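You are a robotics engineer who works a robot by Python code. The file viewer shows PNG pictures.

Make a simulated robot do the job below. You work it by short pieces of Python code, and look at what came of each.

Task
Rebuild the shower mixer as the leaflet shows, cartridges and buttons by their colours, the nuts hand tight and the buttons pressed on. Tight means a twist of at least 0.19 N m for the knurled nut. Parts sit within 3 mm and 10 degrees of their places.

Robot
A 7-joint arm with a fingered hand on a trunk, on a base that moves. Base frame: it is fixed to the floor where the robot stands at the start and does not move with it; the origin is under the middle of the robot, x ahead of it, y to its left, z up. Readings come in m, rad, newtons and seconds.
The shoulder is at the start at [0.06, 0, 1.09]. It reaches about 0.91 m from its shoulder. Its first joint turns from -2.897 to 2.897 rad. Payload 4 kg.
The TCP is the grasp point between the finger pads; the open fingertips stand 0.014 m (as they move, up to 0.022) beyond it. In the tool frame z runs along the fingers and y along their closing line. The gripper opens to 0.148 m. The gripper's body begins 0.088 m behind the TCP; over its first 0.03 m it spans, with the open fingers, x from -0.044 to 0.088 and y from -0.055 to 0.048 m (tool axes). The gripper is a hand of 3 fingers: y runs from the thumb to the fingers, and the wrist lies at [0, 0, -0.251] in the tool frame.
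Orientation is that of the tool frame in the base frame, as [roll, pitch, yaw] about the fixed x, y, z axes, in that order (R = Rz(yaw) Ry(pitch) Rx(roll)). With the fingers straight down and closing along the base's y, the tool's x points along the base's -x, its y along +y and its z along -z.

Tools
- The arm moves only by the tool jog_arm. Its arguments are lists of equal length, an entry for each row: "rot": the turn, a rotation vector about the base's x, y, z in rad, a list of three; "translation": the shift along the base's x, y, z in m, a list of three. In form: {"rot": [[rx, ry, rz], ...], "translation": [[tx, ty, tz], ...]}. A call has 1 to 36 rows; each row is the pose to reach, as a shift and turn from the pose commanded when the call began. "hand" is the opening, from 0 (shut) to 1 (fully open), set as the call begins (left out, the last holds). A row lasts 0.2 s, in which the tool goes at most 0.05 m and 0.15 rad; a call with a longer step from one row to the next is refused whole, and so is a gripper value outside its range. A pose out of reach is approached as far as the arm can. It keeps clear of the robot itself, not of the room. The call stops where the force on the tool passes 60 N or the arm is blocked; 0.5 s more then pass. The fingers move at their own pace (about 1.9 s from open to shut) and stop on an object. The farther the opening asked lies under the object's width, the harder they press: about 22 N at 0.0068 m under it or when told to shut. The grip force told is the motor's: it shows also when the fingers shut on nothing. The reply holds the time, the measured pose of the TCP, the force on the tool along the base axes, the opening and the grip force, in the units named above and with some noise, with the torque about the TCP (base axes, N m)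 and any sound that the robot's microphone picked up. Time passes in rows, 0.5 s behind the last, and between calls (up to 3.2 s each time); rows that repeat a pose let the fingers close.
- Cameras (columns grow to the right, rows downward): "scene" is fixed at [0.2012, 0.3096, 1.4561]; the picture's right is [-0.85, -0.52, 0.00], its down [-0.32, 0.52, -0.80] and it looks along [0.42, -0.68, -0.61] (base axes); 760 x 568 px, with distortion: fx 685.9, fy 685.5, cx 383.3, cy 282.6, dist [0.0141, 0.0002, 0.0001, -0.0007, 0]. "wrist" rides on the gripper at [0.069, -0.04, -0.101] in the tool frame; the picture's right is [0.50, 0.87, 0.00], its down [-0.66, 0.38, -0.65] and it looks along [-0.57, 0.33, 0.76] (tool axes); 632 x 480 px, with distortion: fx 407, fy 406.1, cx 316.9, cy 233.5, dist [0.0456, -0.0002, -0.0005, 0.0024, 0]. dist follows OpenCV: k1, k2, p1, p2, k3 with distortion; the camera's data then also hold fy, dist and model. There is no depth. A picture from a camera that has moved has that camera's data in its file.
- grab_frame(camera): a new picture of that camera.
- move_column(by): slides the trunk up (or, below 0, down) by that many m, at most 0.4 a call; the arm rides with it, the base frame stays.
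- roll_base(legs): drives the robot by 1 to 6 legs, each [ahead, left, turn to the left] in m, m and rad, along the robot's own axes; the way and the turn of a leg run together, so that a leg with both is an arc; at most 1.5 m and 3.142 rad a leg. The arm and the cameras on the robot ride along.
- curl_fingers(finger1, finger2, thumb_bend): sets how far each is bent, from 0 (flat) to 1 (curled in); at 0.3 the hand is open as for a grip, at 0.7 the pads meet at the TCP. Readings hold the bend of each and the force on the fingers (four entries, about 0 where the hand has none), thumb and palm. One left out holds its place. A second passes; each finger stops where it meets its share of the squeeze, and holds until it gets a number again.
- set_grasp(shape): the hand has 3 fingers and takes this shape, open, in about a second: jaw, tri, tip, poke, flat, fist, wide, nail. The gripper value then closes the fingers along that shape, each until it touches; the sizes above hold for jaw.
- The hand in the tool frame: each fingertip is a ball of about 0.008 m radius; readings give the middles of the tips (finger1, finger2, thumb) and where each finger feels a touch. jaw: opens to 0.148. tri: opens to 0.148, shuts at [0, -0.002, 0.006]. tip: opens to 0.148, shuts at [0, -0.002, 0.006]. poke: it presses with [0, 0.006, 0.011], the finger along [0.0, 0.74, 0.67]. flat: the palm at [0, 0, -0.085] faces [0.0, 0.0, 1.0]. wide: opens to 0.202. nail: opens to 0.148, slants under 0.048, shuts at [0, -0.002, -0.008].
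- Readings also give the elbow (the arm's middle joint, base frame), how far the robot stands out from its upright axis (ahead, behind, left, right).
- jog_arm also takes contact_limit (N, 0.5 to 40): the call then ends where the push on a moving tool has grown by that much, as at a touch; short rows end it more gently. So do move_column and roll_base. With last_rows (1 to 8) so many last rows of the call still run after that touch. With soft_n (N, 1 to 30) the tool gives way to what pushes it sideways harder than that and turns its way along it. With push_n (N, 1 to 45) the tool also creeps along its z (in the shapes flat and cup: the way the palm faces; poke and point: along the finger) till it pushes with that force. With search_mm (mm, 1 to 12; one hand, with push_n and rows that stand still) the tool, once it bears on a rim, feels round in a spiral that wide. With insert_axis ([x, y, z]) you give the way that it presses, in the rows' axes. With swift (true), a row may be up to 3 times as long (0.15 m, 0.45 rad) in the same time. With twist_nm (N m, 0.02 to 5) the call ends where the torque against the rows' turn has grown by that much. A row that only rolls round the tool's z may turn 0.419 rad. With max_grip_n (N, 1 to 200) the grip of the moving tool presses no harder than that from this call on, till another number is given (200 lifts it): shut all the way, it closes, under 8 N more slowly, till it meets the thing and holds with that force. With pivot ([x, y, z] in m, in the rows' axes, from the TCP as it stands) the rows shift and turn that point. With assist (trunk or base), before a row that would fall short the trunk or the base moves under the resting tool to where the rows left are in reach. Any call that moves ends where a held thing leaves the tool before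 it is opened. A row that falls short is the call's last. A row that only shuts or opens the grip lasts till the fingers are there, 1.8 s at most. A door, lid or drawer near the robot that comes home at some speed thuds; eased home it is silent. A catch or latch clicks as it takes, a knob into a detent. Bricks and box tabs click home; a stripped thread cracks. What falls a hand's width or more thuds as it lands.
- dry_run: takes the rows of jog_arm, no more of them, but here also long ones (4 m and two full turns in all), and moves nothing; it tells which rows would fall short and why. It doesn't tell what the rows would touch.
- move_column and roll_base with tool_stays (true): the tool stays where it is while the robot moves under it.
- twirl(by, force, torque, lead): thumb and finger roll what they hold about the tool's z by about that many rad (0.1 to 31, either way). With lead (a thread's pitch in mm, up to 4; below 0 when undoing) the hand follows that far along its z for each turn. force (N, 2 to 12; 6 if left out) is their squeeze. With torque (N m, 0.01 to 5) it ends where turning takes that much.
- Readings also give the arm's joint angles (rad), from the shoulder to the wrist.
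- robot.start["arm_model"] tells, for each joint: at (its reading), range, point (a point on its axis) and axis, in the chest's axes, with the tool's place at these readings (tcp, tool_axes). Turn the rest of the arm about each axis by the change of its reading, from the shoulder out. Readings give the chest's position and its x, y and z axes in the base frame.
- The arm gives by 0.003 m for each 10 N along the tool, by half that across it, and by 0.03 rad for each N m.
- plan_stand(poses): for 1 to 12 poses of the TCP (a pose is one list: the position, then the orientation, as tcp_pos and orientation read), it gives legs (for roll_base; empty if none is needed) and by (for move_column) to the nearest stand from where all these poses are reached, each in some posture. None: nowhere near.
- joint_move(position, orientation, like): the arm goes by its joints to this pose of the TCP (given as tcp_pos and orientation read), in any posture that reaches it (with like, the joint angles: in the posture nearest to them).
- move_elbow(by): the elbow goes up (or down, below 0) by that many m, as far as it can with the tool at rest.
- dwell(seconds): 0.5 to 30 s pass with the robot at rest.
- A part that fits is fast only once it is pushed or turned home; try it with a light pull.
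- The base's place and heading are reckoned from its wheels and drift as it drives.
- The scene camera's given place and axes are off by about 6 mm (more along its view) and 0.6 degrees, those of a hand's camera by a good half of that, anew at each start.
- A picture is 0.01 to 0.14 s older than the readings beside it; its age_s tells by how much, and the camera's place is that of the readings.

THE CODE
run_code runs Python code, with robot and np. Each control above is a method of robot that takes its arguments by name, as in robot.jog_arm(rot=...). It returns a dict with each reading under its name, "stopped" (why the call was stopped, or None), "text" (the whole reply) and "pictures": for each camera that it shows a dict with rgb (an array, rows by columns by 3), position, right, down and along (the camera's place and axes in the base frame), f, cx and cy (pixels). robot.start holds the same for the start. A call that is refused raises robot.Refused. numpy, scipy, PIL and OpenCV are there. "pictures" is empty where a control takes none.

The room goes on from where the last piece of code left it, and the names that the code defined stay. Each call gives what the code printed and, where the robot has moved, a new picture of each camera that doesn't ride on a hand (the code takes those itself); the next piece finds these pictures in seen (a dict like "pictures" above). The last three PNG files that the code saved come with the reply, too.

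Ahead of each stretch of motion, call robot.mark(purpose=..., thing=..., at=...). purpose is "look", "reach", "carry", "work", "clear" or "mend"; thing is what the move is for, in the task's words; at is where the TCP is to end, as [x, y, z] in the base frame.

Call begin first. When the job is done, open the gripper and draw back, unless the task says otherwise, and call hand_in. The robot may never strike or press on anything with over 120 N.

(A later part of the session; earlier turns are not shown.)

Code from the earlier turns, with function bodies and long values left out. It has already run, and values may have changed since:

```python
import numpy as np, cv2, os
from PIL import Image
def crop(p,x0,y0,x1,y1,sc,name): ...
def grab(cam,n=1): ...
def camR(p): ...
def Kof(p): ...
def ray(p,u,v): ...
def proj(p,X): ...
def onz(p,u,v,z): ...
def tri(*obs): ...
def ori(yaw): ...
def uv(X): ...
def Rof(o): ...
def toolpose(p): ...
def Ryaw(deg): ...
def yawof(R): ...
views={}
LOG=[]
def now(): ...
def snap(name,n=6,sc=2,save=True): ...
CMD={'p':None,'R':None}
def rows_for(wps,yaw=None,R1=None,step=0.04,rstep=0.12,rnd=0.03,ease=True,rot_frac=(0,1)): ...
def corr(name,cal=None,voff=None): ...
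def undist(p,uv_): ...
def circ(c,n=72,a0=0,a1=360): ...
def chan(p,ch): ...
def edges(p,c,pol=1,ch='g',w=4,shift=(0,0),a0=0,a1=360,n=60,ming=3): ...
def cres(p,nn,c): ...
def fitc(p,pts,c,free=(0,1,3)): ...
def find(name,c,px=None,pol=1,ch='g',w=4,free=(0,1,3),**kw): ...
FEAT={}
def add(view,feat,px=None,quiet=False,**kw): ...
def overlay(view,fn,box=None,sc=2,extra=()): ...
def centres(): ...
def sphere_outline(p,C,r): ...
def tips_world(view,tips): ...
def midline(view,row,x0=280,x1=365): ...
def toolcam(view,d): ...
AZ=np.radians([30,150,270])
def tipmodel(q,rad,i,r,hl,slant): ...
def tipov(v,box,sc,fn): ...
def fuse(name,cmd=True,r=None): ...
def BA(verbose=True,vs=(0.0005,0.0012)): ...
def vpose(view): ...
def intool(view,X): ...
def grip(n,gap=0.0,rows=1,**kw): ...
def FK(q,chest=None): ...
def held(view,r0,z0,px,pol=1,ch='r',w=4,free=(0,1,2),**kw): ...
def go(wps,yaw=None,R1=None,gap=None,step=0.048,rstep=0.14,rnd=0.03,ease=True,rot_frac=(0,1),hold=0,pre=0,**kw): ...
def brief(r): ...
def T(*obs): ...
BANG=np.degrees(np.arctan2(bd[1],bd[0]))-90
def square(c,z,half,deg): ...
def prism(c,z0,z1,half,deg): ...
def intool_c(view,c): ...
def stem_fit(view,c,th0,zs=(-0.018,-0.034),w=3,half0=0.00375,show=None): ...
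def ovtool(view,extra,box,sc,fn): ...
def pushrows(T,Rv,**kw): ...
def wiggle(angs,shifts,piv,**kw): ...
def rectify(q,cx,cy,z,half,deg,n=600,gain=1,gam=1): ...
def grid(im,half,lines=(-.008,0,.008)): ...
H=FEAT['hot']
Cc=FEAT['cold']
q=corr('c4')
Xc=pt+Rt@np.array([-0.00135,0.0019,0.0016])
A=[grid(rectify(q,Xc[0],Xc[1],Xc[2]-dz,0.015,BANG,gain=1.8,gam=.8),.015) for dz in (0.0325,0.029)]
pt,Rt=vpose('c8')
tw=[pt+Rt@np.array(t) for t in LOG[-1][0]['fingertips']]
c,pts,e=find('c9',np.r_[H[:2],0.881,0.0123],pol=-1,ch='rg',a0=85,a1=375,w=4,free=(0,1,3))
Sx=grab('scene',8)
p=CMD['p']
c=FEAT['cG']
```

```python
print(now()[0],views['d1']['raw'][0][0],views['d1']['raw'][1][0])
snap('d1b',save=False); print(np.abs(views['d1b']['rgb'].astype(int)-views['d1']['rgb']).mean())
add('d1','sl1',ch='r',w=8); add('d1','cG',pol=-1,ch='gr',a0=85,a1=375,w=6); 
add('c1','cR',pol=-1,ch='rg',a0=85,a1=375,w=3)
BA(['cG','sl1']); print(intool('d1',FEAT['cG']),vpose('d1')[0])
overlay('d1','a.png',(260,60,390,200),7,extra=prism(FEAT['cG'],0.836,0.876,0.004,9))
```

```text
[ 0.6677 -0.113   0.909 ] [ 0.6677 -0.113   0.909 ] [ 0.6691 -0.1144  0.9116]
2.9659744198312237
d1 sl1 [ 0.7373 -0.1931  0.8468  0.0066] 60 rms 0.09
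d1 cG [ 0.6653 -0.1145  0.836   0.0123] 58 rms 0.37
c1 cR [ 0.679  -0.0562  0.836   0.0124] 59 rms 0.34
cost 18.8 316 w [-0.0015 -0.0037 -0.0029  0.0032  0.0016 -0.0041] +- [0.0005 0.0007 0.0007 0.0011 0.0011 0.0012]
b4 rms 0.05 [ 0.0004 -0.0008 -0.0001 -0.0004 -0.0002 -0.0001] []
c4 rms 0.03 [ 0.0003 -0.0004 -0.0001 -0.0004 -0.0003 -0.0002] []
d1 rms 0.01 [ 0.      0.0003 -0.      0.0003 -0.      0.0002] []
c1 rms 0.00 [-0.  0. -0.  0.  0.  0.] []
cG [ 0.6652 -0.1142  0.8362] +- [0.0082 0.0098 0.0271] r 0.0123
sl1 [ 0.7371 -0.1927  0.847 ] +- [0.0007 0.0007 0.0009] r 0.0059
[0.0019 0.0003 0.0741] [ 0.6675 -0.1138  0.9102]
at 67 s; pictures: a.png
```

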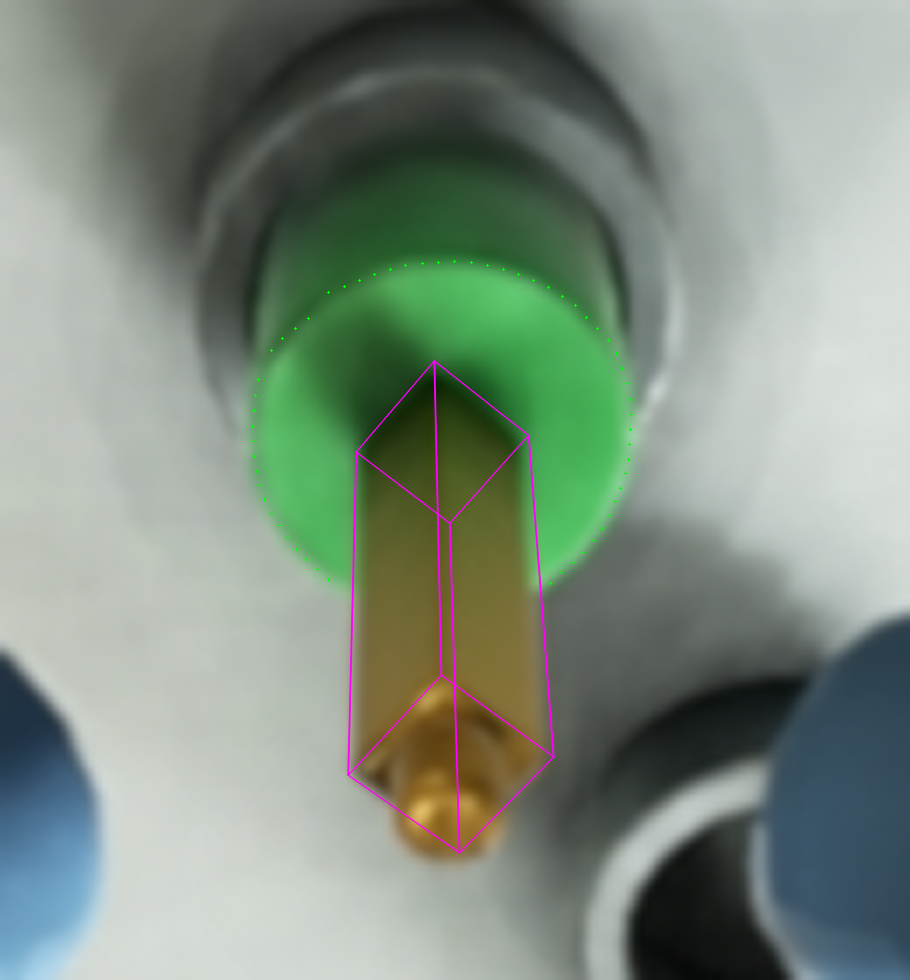

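```python
pt,Rt=vpose('c8'); q=corr('S')
def plane_hit(q,pt,Rt,i,latoff,u,v):
    e=np.array([np.cos(AZ[i]),np.sin(AZ[i]),0]); lat=np.array([e[1],-e[0],0])
    o,d_=ray(q,u,v); o=Rt.T@(o-pt); d_=Rt.T@d_; X=o+d_*(latoff-o@lat)/(d_@lat); return np.round([X@e,X[2]],4),round(float(d_@lat),2)
f=lambda u,v:(370+(u+.5)/12-.5,300+(v+.5)/12-.5)
for lo in (0.0105,0.009):
    print(plane_hit(q,pt,Rt,0,-lo,*f(648,552)),plane_hit(q,pt,Rt,0,-lo,*f(768,375)),plane_hit(q,pt,Rt,1,lo,*f(136,502)))
    qq=corr('c8'); print('wrist',plane_hit(qq,pt,Rt,0,lo,419,177),plane_hit(qq,pt,Rt,0,lo,511.5,230))
Sy=grab('scene',8); views['Sy']=Sy
pt,Rt=vpose('d1'); tw=[pt+Rt@np.array([np.cos(a)*.0262,np.sin(a)*.0262,.0062]) for a in AZ]
overlay('Sy','a.png',(165,300,275,390),10,extra=[sphere_outline(corr('Sy'),t,.008) for t in tw])
```

```text
(array([ 0.0352, -0.0079]), 0.61) (array([ 0.0484, -0.0384]), 0.63) (array([ 0.0368, -0.0084]), -0.7)
wrist (array([ 0.0351, -0.0102]), -0.57) (array([ 0.0481, -0.0394]), -0.72)
(array([ 0.0341, -0.0063]), 0.61) (array([ 0.0474, -0.0368]), 0.63) (array([ 0.0362, -0.007 ]), -0.7)
wrist (array([ 0.035 , -0.0081]), -0.57) (array([ 0.0483, -0.0379]), -0.72)
at 67 s; pictures: a.png
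```

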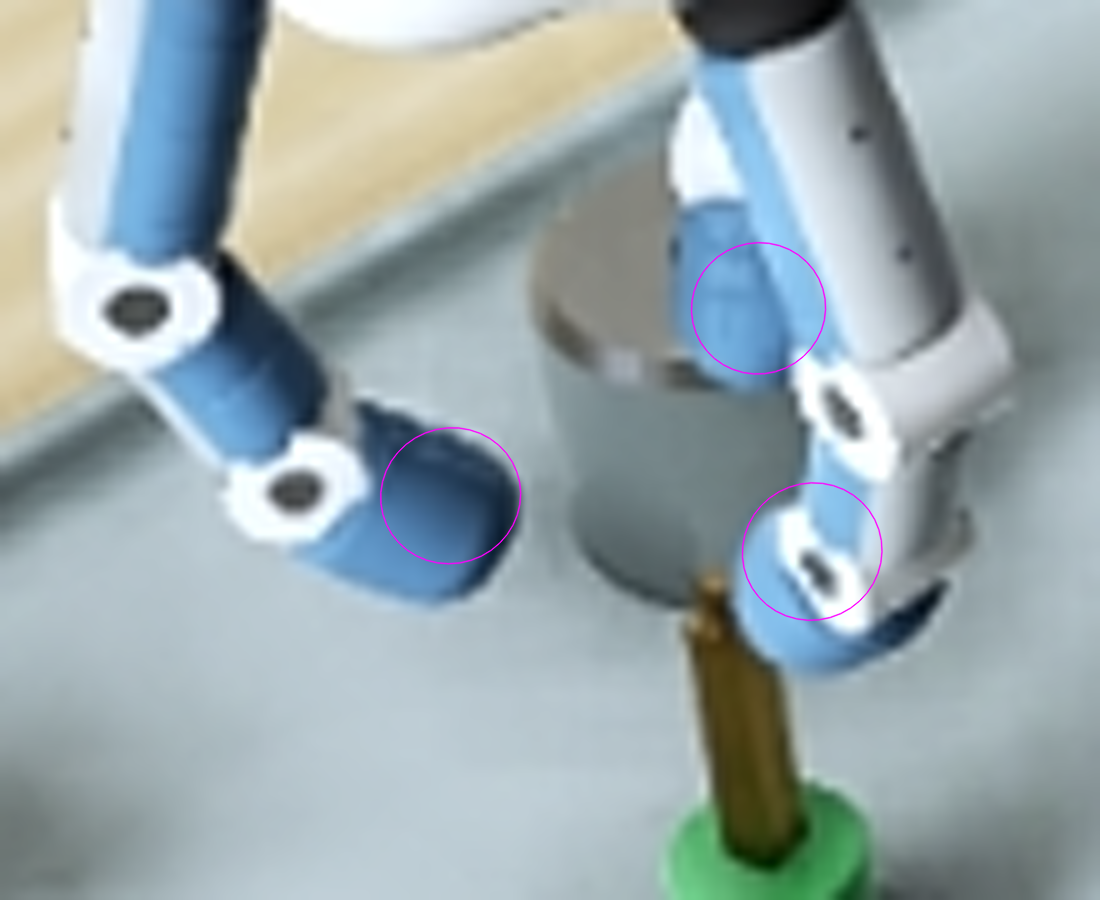

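```python
def cart_in_hand(view,ch,th0,z0=0.003):
    h=held(view,0.0123,z0,(324,225),pol=-1,ch=ch,a0=185,a1=475,free=(0,1,3)); s=stem_fit(view,h[0],th0)
    return h,s
e=intool('d1',FEAT['cG']); p=CMD['p']+CMD['R']@np.array([e[0]+0.0012,e[1]-0.0015,0])
r=go([[p[0],p[1],0.885],[p[0],p[1],0.8395]],step=0.02,rnd=0.01)
r=grip(12)
assert 0.018<r['finger_gap']<0.026
snap('d2',save=False); fuse('d2')
h,s=cart_in_hand('d2','gr',(18+180-9)%90); print(h,s,(18+180-s[0][2])%90)
ovtool('d2',[h[0]]+prism(h[0],h[0][2],h[0][2]-0.0405,s[0][1],s[0][2]),(260,150,390,380),5,'a.png')
ang=(18+180-s[0][2])%90; assert abs(ang-9)<6
t=FEAT['spray']; yw=18+((BANG-ang+45)%90-45); print('yaw',yw)
robot.mark(purpose='carry',thing='green cartridge',at=[float(t[0]),float(t[1]),0.89])
off=Ryaw(yw)@np.array([h[0][0],h[0][1],0])
r=go([[p[0],p[1],0.93],[0.58,-0.30,0.95],[t[0]-off[0]-0.001,t[1]-off[1]-0.001,0.945]],yaw=yw,rot_frac=(0.25,0.9),rnd=0.04,step=0.042)
snap('d3'); fuse('d3')
add('d3','spray',ch='r',w=6); BA(['spray'])
h,s=cart_in_hand('d3','gr',s[0][2]); print(h,s,(yw+180-s[0][2])%90)
print(intool('d3',FEAT['spray']))
ovtool('d3',[h[0]]+prism(h[0],h[0][2],h[0][2]-0.0405,s[0][1],s[0][2])+[square(h[0],h[0][2]+0.033,0.0078,s[0][2])],(240,80,400,390),4,'b.png')
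```

```text
t 69.0 tcp [ 0.6635 -0.1173  0.8397] cmd [ 0.6631 -0.1171  0.8395] yaw 18.0 tilt [-0.0017  0.0043] F [-0.4, -0.3, 0.0] T [0.0, -0.02, 0.01] gap 0.0363 grip 0.1 [0.0, 0.0, 0.0, 0.0, 0.0, 0.0]
   | joints allow a turn about the tool's z of: [5.411, -2.094]
t 70.3 tcp [ 0.6644 -0.1175  0.8395] cmd [ 0.6631 -0.1171  0.8395] yaw 18.0 tilt [-0.0012  0.0033] F [-0.2, 0.7, -0.5] T [0.0, 0.02, 0.01] gap 0.02 grip 11.7 [10.5, 11.1, 0.0, 0.0, 10.0, 0.0]
   | mean force: [0.1, 0.19, 0.19]
   | touch: [[0.0096, 0.0057, 0.0062], [-0.0106, 0.0066, 0.006], [-0.0007, -0.0111, 0.005]]
   | joints allow a turn about the tool's z of: [5.411, -2.094]
[[0.0151, 0.0078, 0.0063], [-0.0158, 0.0084, 0.0059], [0.0004, -0.0172, 0.0043]]
(array([-0.0022,  0.0017,  0.003 ,  0.0123]), 60, 0.42) (array([-0.0001,  0.0038,  8.9496]), 41, 0.2534530361717375) 9.050355568125184
yaw -3.740864221981141
t 73.1 tcp [ 0.4859 -0.3339  0.9448] cmd [ 0.4851 -0.3339  0.945 ] yaw -3.5 tilt [-0.0005 -0.002 ] F [0.4, 0.4, -1.2] T [-0.02, 0.01, 0.03] gap 0.0207 grip 12.1 [11.1, 11.5, 0.0, 0.0, 9.8, 0.1]
   | touch: [[0.0111, 0.0063, 0.0059], [-0.0105, 0.007, 0.0065], [-0.0005, -0.0116, 0.0054]]
   | joints allow a turn about the tool's z of: [5.934, -1.047]
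d3 spray [ 0.4884 -0.3316  0.873   0.0128] 58 rms 0.23
cost 18.9 324 w [-0.0015 -0.0038 -0.0029  0.0032  0.0016 -0.0041] +- [0.0005 0.0007 0.0007 0.0011 0.0011 0.0012]
c4 rms 0.03 [ 0.0003 -0.0004 -0.0001 -0.0004 -0.0003 -0.0002] []
d1 rms 0.01 [ 0.      0.0003 -0.      0.0003 -0.      0.0002] []
c1 rms 0.00 [ 0. -0.  0. -0. -0. -0.] []
d3 rms 0.02 [-0.      0.0002  0.      0.0002  0.      0.0001] []
spray [ 0.4883 -0.3313  0.873 ] +- [0.0006 0.0006 0.0009] r 0.0124
(array([-0.0019,  0.0017,  0.003 ,  0.0123]), 58, 0.59) (array([ 0.0002,  0.0038, 11.7133]), 41, 0.4294272003119228) 74.54585627227459
[-0.0025  0.0025  0.0719]
at 73 s; pictures: scene, a.png, w_d3.png, b.png
```

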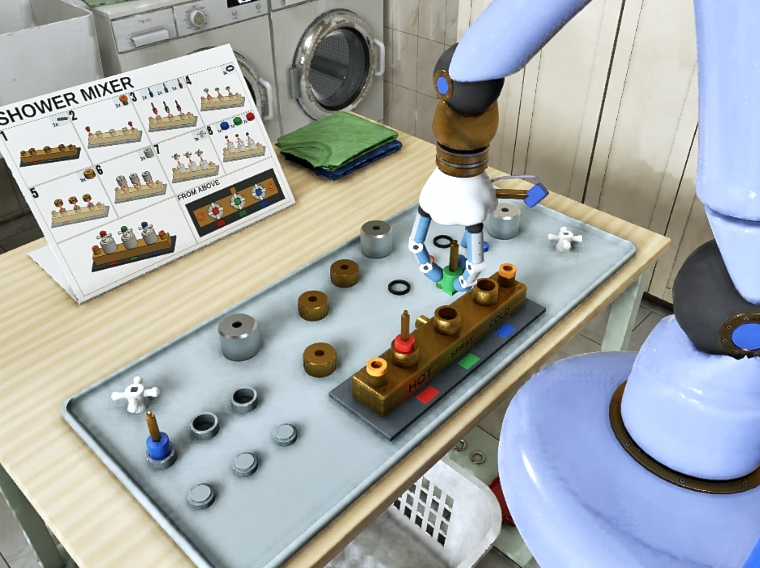

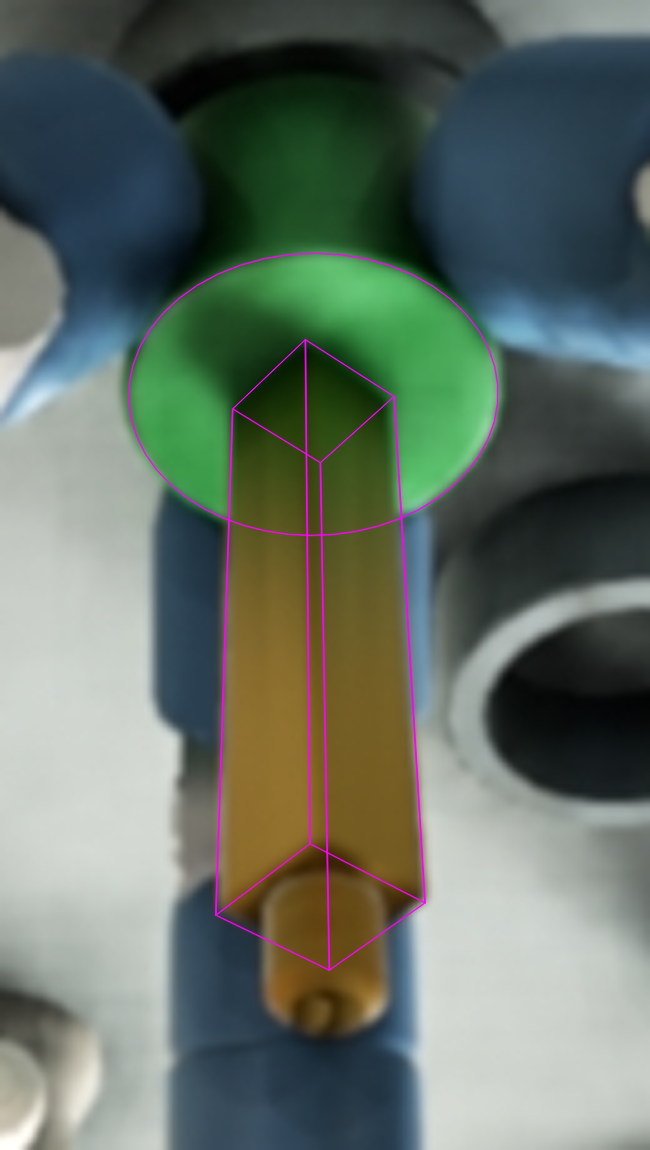

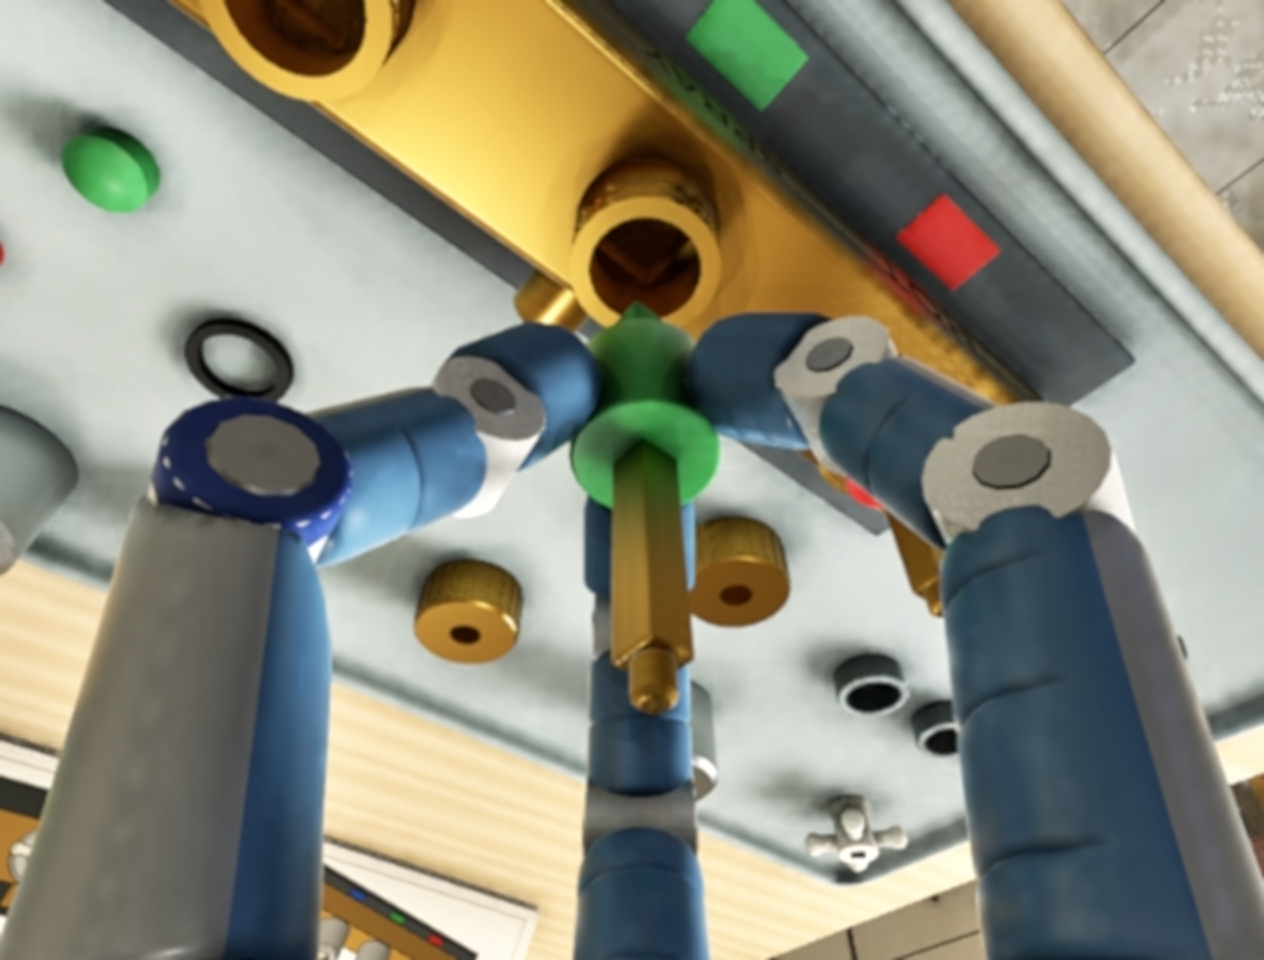

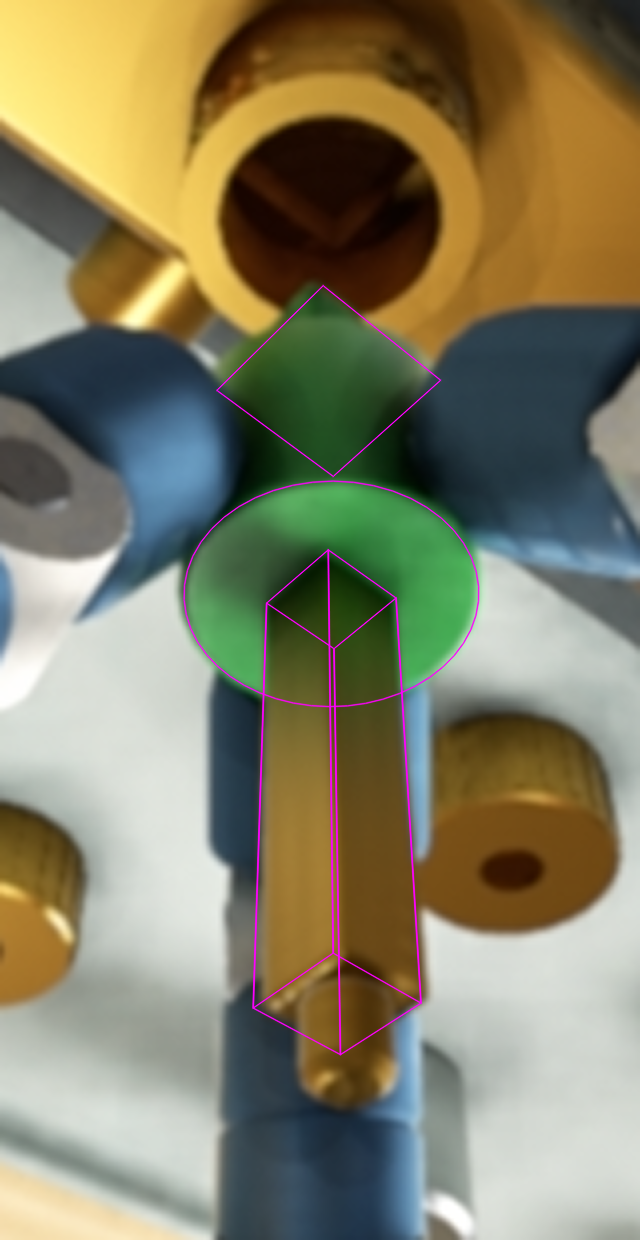

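```python
p=CMD['p']+CMD['R']@np.array([-0.0004,0.001,0])
r=go([[p[0],p[1],0.913]],yaw=-2.7,step=0.02)
r=go([[p[0],p[1],0.8885]],step=0.004,ease=False,contact_limit=3)
snap('d4',save=False); fuse('d4',False)
assert CMD['p'][2]<0.8915
r=grip(12,gap=0.036)
snap('d5'); fuse('d5')
t=FEAT['spray']
for z in (0.8815,): print(find('d5',np.r_[t[:2],z,0.0123],pol=-1,ch='gr',a0=65,a1=355,w=4,free=(0,1,3))[0],t)
```

```text
t 74.0 tcp [ 0.4865 -0.3332  0.9124] cmd [ 0.4856 -0.3329  0.913 ] yaw -2.8 tilt [-0.0005 -0.0006] F [0.3, -1.0, -1.2] T [-0.01, -0.03, 0.0] gap 0.0207 grip 12.0 [11.7, 12.0, 0.0, 0.0, 9.7, 0.0]
   | touch: [[0.0096, 0.0072, 0.0064], [-0.0114, 0.0069, 0.006], [-0.0002, -0.0115, 0.0047]]
   | joints allow a turn about the tool's z of: [5.934, -1.222]
t 76.2 tcp [ 0.4873 -0.3321  0.8901] cmd [ 0.4856 -0.3329  0.8901] yaw -2.9 tilt [-0.0014  0.0014] F [-0.6, 0.7, 1.2] T [-0.01, 0.01, 0.0] gap 0.0208 grip 11.9 [13.2, 13.2, 0.0, 0.0, 10.1, 0.1]
   | touch: [[0.0114, 0.0073, 0.0063], [-0.011, 0.0071, 0.0064], [0.0005, -0.0113, 0.0045]]
   | joints allow a turn about the tool's z of: [5.934, -2.269]
   | stopped in row 7: the force on the tool changed by as much as was asked; the commanded pose now lies on the row's line, as far along as the tool got
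t 77.5 tcp [ 0.4873 -0.3321  0.8898] cmd [ 0.4856 -0.3329  0.8901] yaw -3.0 tilt [-0.0018  0.0015] F [-0.1, -0.7, 0.5] T [-0.05, 0.01, -0.01] gap 0.0368 grip 0.1 [0.0, 0.1, 0.0, 0.1, 0.1, 0.0]
   | mean force: [0.15, -0.15, 1.08]
   | joints allow a turn about the tool's z of: [5.934, -2.269]
[[0.0225, 0.0126, 0.0059], [-0.0237, 0.0137, 0.0056], [0.0003, -0.0258, 0.0059]]
[ 0.488  -0.3304  0.8815  0.0124] [ 0.4883 -0.3313  0.873   0.0125]
at 77 s; pictures: scene, w_d5.png
```

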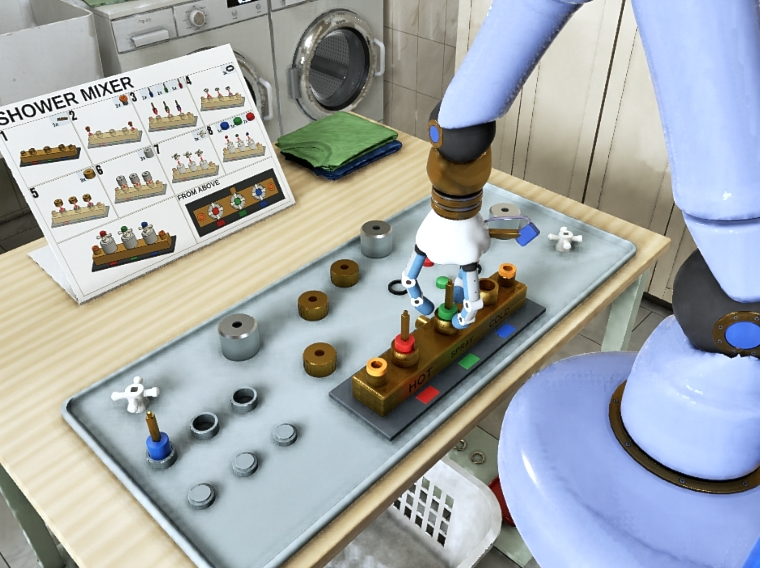

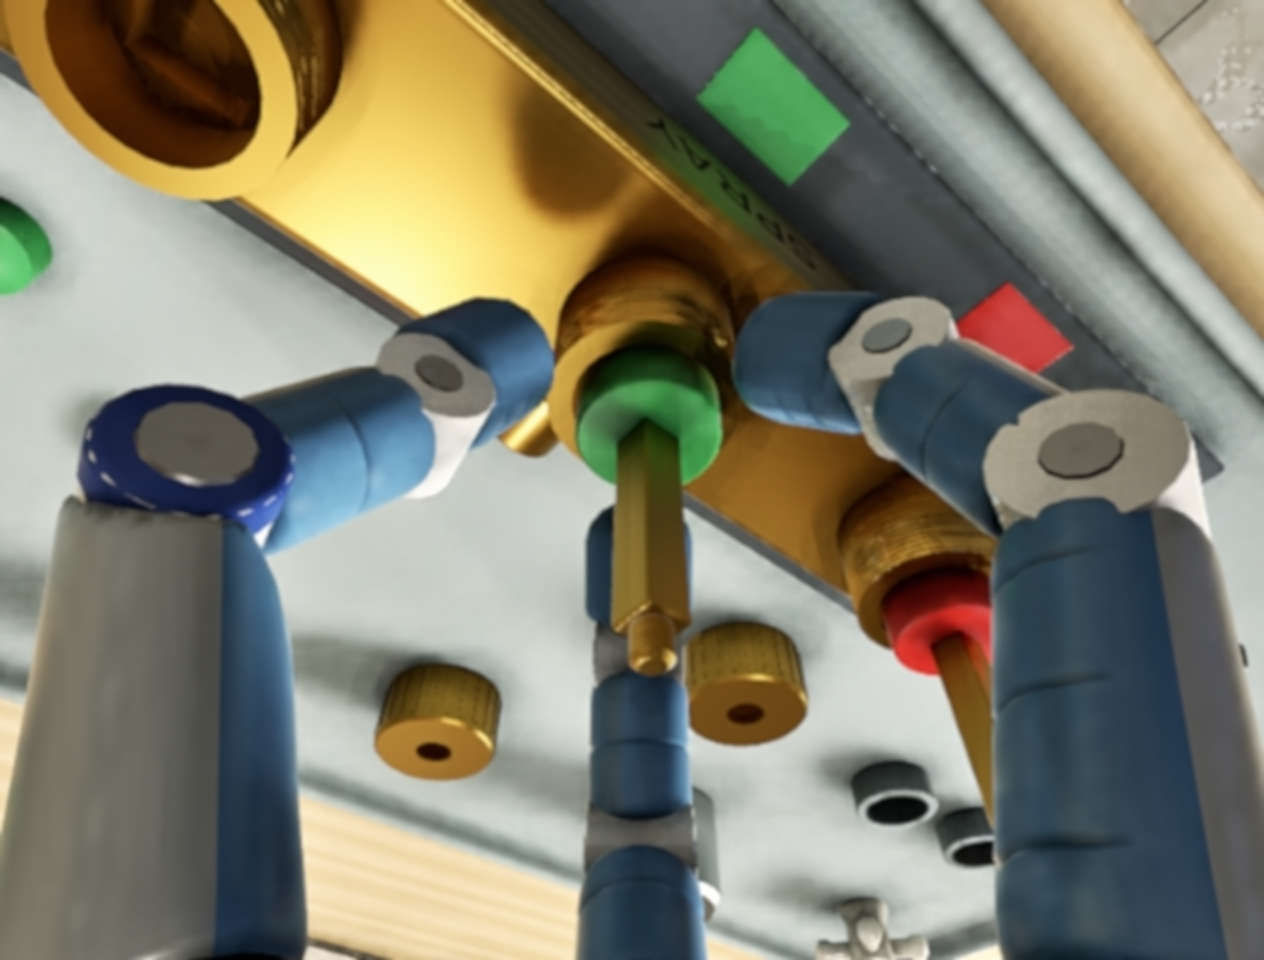

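```python
CMD['p']=CMD['p']+[0.0012,0,0]
p=CMD['p']
robot.mark(purpose='clear',thing='green cartridge',at=[float(p[0]),float(p[1]),0.955])
r=go([[p[0],p[1],0.953]],step=0.04)
c=FEAT['cB']; c[:2]=[0.6925,0.003]
robot.mark(purpose='reach',thing='blue cartridge',at=[float(c[0]),float(c[1]),0.8395])
off=Ryaw(25)@np.array([-0.0015,0.0018,0])
r=go([[0.57,-0.23,0.965],[0.675,-0.03,0.935],[c[0]-off[0],c[1]-off[1],0.91]],yaw=25,rnd=0.05)
snap('e1'); fuse('e1')
c,pts,e=find('e1',FEAT['cB'],pol=-1,ch='br',a0=90,a1=380,w=5); print(c,len(pts),intool('e1',c))
overlay('e1','a.png',(260,60,390,200),7,extra=[c]+prism(c,0.836,0.8765,0.0039,31))
```

```text
t 78.3 tcp [ 0.4879 -0.333   0.9533] cmd [ 0.4868 -0.3329  0.953 ] yaw -2.8 tilt [-0.001  -0.0027] F [-0.7, -0.5, 0.0] T [0.0, -0.01, -0.01] gap 0.0372 grip 0.1 [0.0, 0.1, 0.0, 0.0, 0.1, 0.0]
   | joints allow a turn about the tool's z of: [5.934, -1.047]
t 81.1 tcp [0.6912 0.0008 0.911 ] cmd [0.6919 0.0007 0.91  ] yaw 25.0 tilt [-0.0019  0.0018] F [0.0, -0.7, -0.4] T [-0.01, 0.0, -0.01] gap 0.037 grip 0.1 [0.0, 0.1, 0.0, 0.1, 0.1, 0.0]
   | joints allow a turn about the tool's z of: [5.061, -1.92]
[0.6922 0.0026 0.836  0.0122] 60 [-0.0016  0.0014  0.0747]
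at 81 s; pictures: scene, w_e1.png, a.png
```

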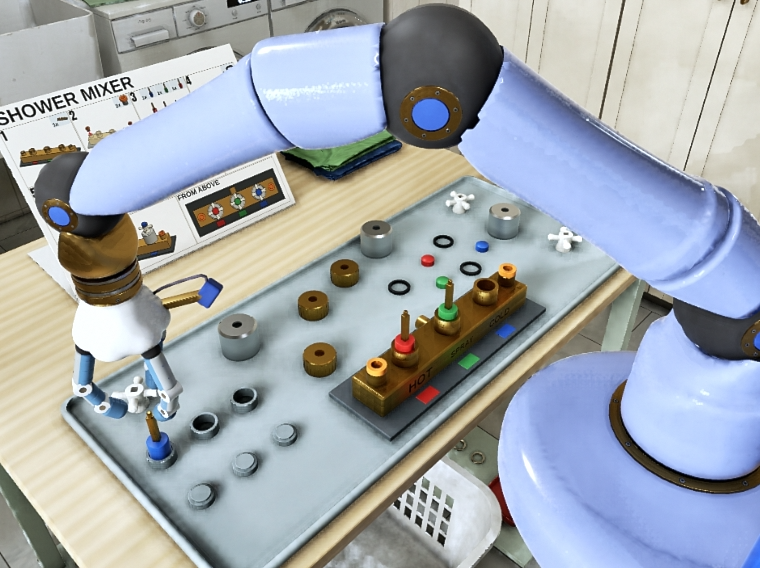

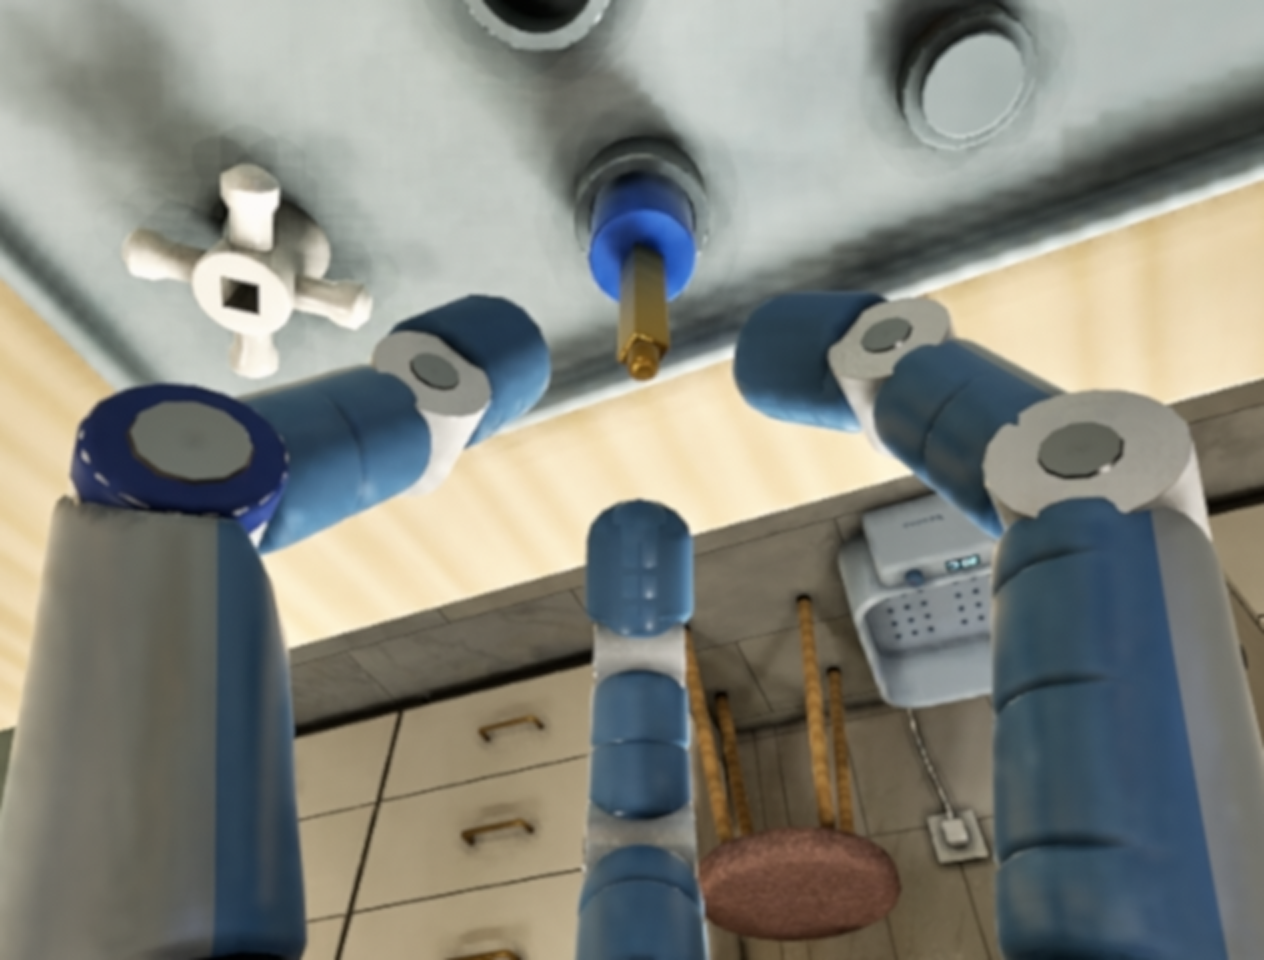

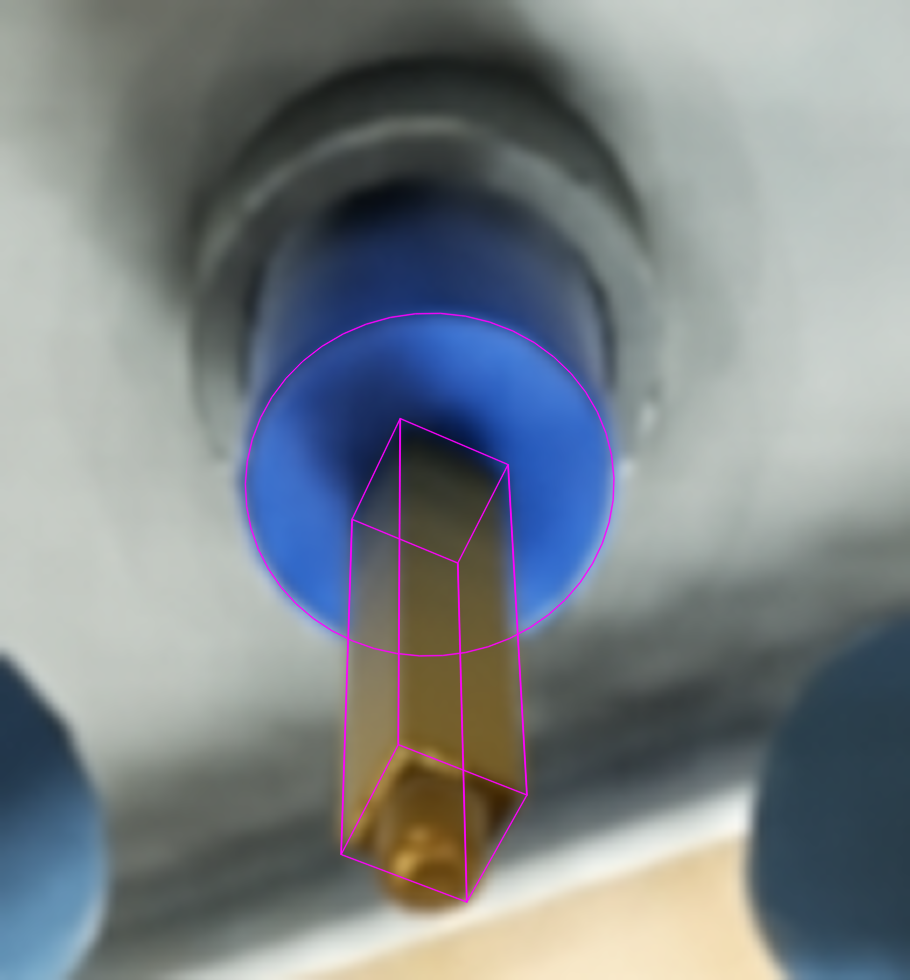

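```python
p=CMD['p'].copy()
r=go([[p[0],p[1],0.8395]],step=0.02)
r=grip(12)
assert 0.018<r['finger_gap']<0.026
snap('e2',save=False); fuse('e2')
h,s=cart_in_hand('e2','br',(25+180-30)%90); print(h,s,(25+180-s[0][2])%90)
ang=(25+180-s[0][2])%90; assert abs(ang-30)<6
t=FEAT['cold']; yw=25+((BANG-ang+50)%90-50); print('yaw',yw)
robot.mark(purpose='carry',thing='blue cartridge',at=[float(t[0]),float(t[1]),0.89])
off=Ryaw(yw)@np.array([h[0][0],h[0][1],0])
r=go([[p[0],p[1],0.92],[0.57,-0.39,0.95],[t[0]-off[0],t[1]-off[1],0.947]],yaw=yw,rot_frac=(0.15,0.9),rnd=0.05,step=0.045)
snap('e3'); fuse('e3')
add('e3','cold',ch='r',w=6); BA(['cold'])
h,s=cart_in_hand('e3','br',s[0][2]); print(h,s,(yw+180-s[0][2])%90)
print(intool('e3',FEAT['cold']))
ovtool('e3',[h[0]]+prism(h[0],h[0][2],h[0][2]-0.0405,s[0][1],s[0][2])+[square(h[0],h[0][2]+0.033,0.0078,s[0][2])],(240,80,400,390),4,'b.png')
```

```text
t 82.5 tcp [0.6924 0.0009 0.8393] cmd [0.6919 0.0007 0.8395] yaw 25.0 tilt [-0.0008  0.001 ] F [0.0, 0.2, -0.1] T [0.0, -0.01, 0.01] gap 0.037 grip 0.1 [0.0, 0.0, 0.0, 0.1, 0.1, 0.0]
   | joints allow a turn about the tool's z of: [5.061, -1.92]
t 83.8 tcp [0.6923 0.0012 0.8394] cmd [0.6919 0.0007 0.8395] yaw 25.1 tilt [-0.0004  0.0005] F [0.6, 0.2, 0.3] T [0.01, 0.01, -0.01] gap 0.0228 grip 11.8 [10.3, 10.5, 0.0, 0.0, 9.4, 0.0]
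   | mean force: [-0.1, -0.12, 0.09]
   | touch: [[0.0112, 0.0054, 0.006], [-0.0091, 0.0049, 0.0063], [0.0003, -0.0128, 0.0046]]
   | joints allow a turn about the tool's z of: [5.061, -1.92]
[[0.0162, 0.0097, 0.005], [-0.0144, 0.0081, 0.005], [-0.0003, -0.0175, 0.0048]]
(array([-0.0005,  0.0005,  0.003 ,  0.0123]), 60, 0.42) (array([-0.0002,  0.0039, 90.4105]), 42, 0.26177875315964105) 24.58953588087897
yaw -12.280044534734927
t 87.7 tcp [ 0.4694 -0.4148  0.9457] cmd [ 0.4691 -0.4147  0.947 ] yaw -12.2 tilt [ 0.0018 -0.004 ] F [0.1, 0.7, 0.2] T [0.01, 0.07, 0.02] gap 0.022 grip 11.6 [10.5, 10.0, 0.1, 0.0, 9.8, 0.0]
   | touch: [[0.0112, 0.006, 0.0063], [-0.0106, 0.0046, 0.0055], [0.0007, -0.0134, 0.005]]
   | joints allow a turn about the tool's z of: [5.934, -1.047]
e3 cold [ 0.4695 -0.4146  0.873   0.0128] 55 rms 0.28
cost 19.0 332 w [-0.0015 -0.0038 -0.0029  0.0031  0.0017 -0.0041] +- [0.0005 0.0007 0.0007 0.0011 0.0011 0.0012]
d1 rms 0.01 [ 0.      0.0003 -0.      0.0003 -0.      0.0002] []
c1 rms 0.00 [ 0. -0.  0. -0. -0. -0.] []
d3 rms 0.02 [-0.      0.0002  0.      0.0002  0.      0.0001] []
e3 rms 0.01 [ 0.0001  0.0002  0.0001  0.0002 -0.0001  0.0001] []
cold [ 0.4696 -0.4143  0.873 ] +- [0.0006 0.0005 0.0009] r 0.0126
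(array([ 0.0002, -0.0001,  0.003 ,  0.0123]), 53, 0.51) (array([ 0.0001,  0.0037, 92.9259]), 42, 0.3664477297707637) 74.79402437517018
[0.     0.0002 0.0732]
at 88 s; pictures: scene, w_e3.png, b.png
```

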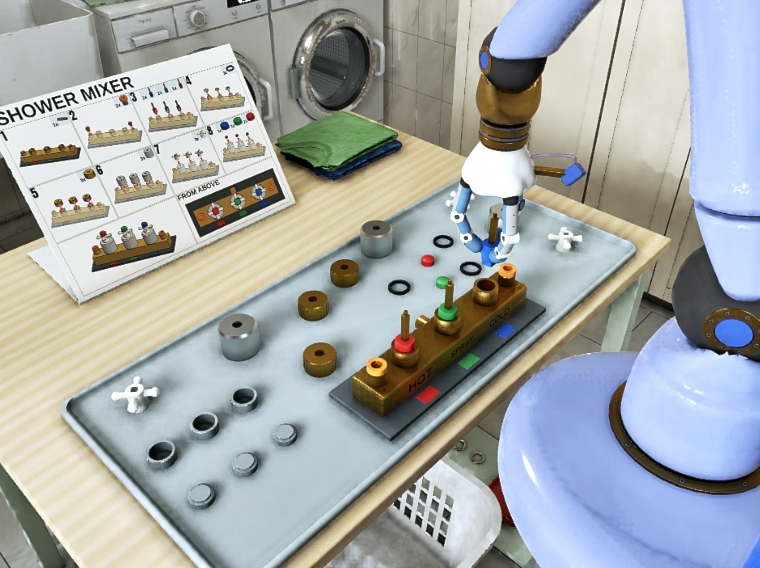

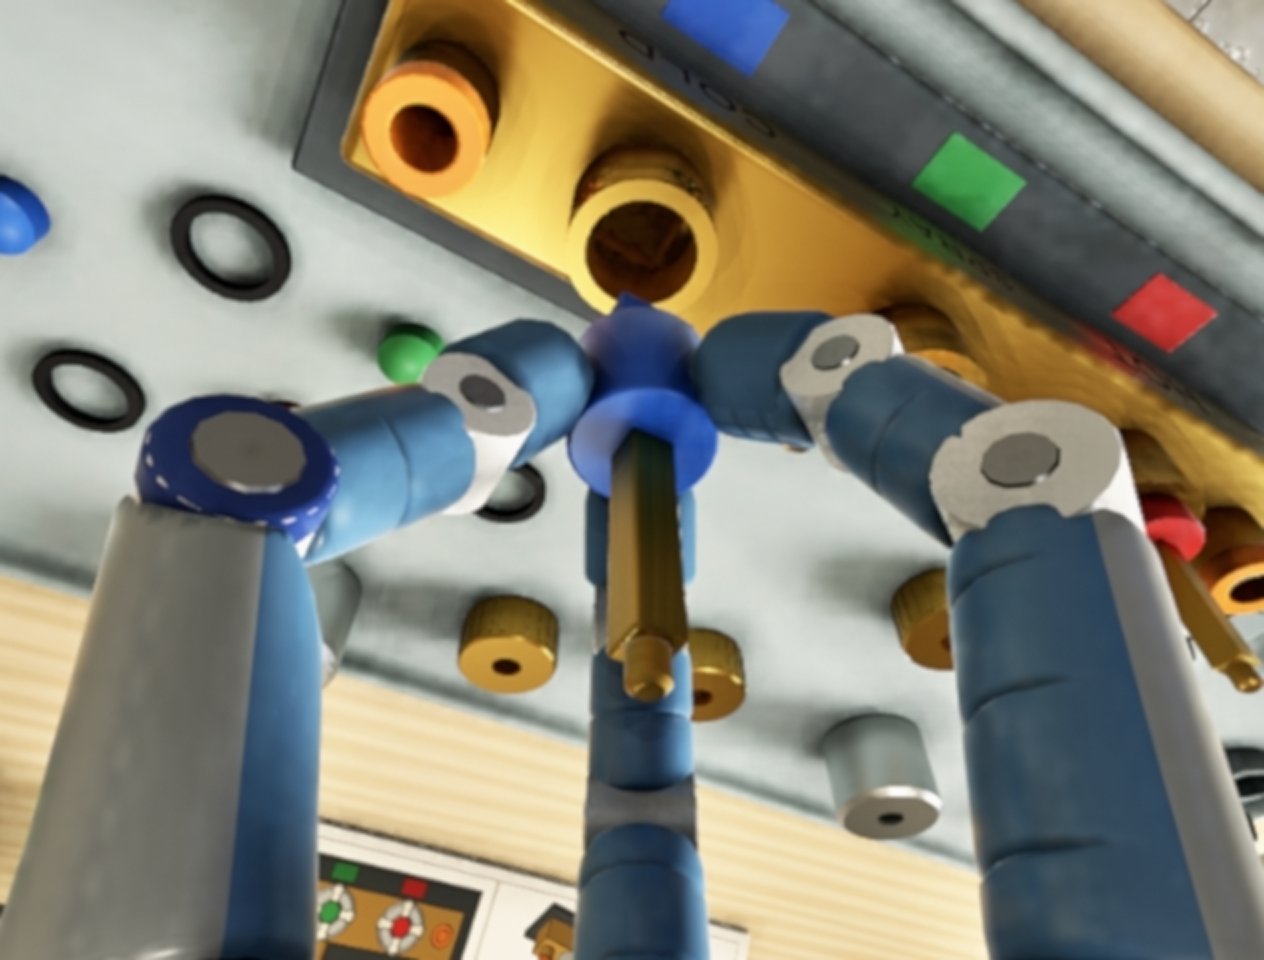

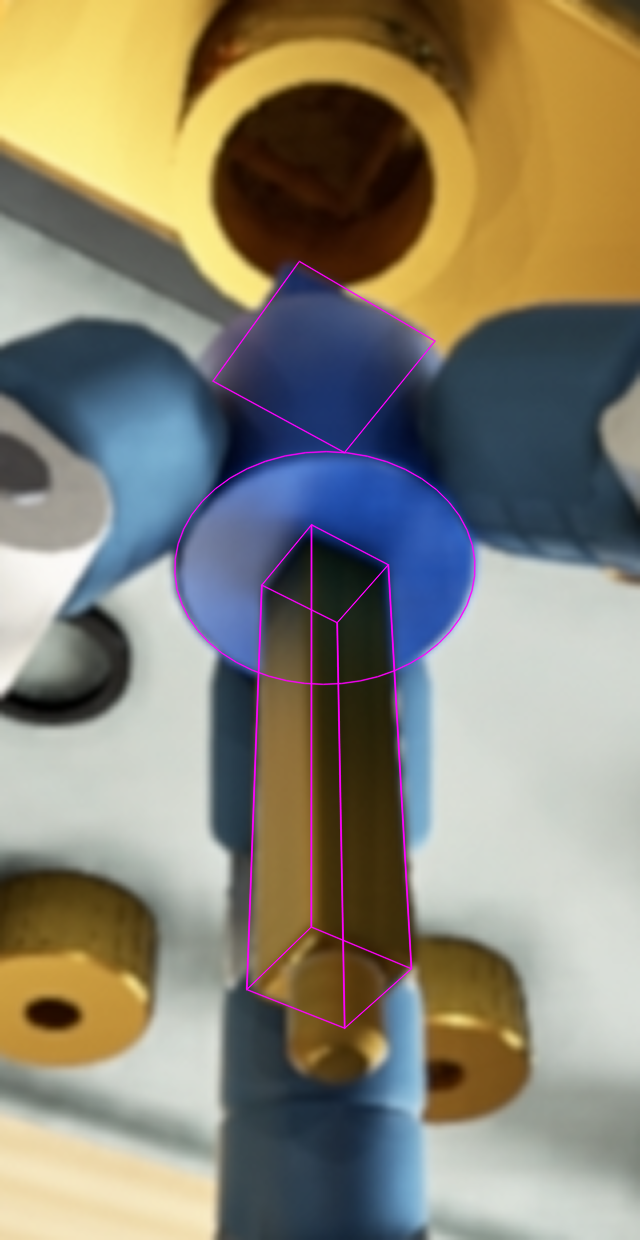

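```python
for k in ('ring2','ring3'): add('e3',k,ch='r',w=4)
for k in ('nut3','sl1'): add('e3',k,ch='r',w=4)
p=CMD['p']+CMD['R']@np.array([0.0,0.0003,0])
r=go([[p[0],p[1],0.913]],step=0.02)
r=go([[p[0],p[1],0.8885]],step=0.004,ease=False,contact_limit=3)
assert CMD['p'][2]<0.8915
r=grip(12,gap=0.036)
snap('e5'); fuse('e5')
t=FEAT['cold']
print(find('e5',np.r_[t[:2],0.8815,0.0123],pol=-1,ch='br',a0=55,a1=345,w=4,free=(0,1,3))[0],t)
BA(['ring1','ring2','ring3'])
ex=lambda k:[np.r_[FEAT[k][:2],FEAT[k][2]+dz,rr] for dz in (-.002,.002) for rr in (0.013,0.0172)]
overlay('e3','a.png',(60,80,170,170),10,extra=ex('ring2'))
```

```text
e3 ring2 [ 0.54   -0.5268  0.8052  0.0182] 50 rms 0.55
e3 ring3 [ 0.6134 -0.574   0.8053  0.0185] 45 rms 0.61
e3 nut3 [ 0.6999 -0.4019  0.827   0.006 ] 60 rms 0.07
e3 sl1 [ 0.7356 -0.1936  0.847   0.0057] 60 rms 0.14
t 88.4 tcp [ 0.4689 -0.4139  0.9132] cmd [ 0.4691 -0.4144  0.913 ] yaw -12.2 tilt [0.0034 0.0008] F [-1.0, 0.8, 0.4] T [-0.01, 0.0, -0.01] gap 0.022 grip 12.7 [10.3, 10.1, 0.0, 0.1, 10.0, 0.1]
   | touch: [[0.0115, 0.005, 0.0046], [-0.0101, 0.0056, 0.0058], [0.0015, -0.0124, 0.0051]]
   | joints allow a turn about the tool's z of: [5.934, -1.047]
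t 90.7 tcp [ 0.4698 -0.414   0.8908] cmd [ 0.4691 -0.4144  0.8908] yaw -12.2 tilt [ 0.0011 -0.0027] F [0.7, -0.7, 0.8] T [0.01, 0.0, -0.01] gap 0.022 grip 11.8 [10.4, 12.0, 0.1, 0.0, 10.2, 0.0]
   | touch: [[0.0109, 0.0058, 0.005], [-0.0097, 0.0044, 0.007], [0.0005, -0.0131, 0.0051]]
   | joints allow a turn about the tool's z of: [5.934, -2.094]
   | stopped in row 7: the force on the tool changed by as much as was asked; the commanded pose now lies on the row's line, as far along as the tool got
t 91.9 tcp [ 0.4697 -0.414   0.8907] cmd [ 0.4691 -0.4144  0.8908] yaw -12.2 tilt [ 0.0008 -0.0019] F [-0.9, -0.1, -0.1] T [0.01, 0.0, 0.0] gap 0.0346 grip 0.1 [0.0, 0.0, 0.0, 0.1, 0.0, 0.0]
   | mean force: [0.24, 0.07, 0.86]
   | joints allow a turn about the tool's z of: [5.934, -2.094]
[[0.0218, 0.0129, 0.0053], [-0.0231, 0.0128, 0.0065], [0.0003, -0.0247, 0.0056]]
[ 0.4706 -0.4142  0.8815  0.0125] [ 0.4696 -0.4143  0.873   0.0125]
cost 19.8 340 w [-0.0015 -0.0038 -0.0029  0.003   0.0017 -0.004 ] +- [0.0005 0.0007 0.0007 0.0011 0.0011 0.0012]
d1 rms 0.01 [ 0.      0.0003 -0.      0.0003 -0.      0.0002] []
c1 rms 0.00 [-0.  0.  0.  0.  0.  0.] []
d3 rms 0.02 [-0.      0.0002  0.      0.0002  0.      0.0001] []
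e3 rms 0.18 [-0.0002  0.0001  0.0003  0.0005 -0.0009  0.    ] []
ring1 [ 0.6148 -0.4249  0.8051] +- [0.001  0.0008 0.0012] r 0.0178
ring2 [ 0.5401 -0.5271  0.8051] +- [0.0009 0.0007 0.0012] r 0.0178
ring3 [ 0.6136 -0.5745  0.8051] +- [0.0011 0.0008 0.0012] r 0.0179
at 92 s; pictures: scene, w_e5.png, a.png
```

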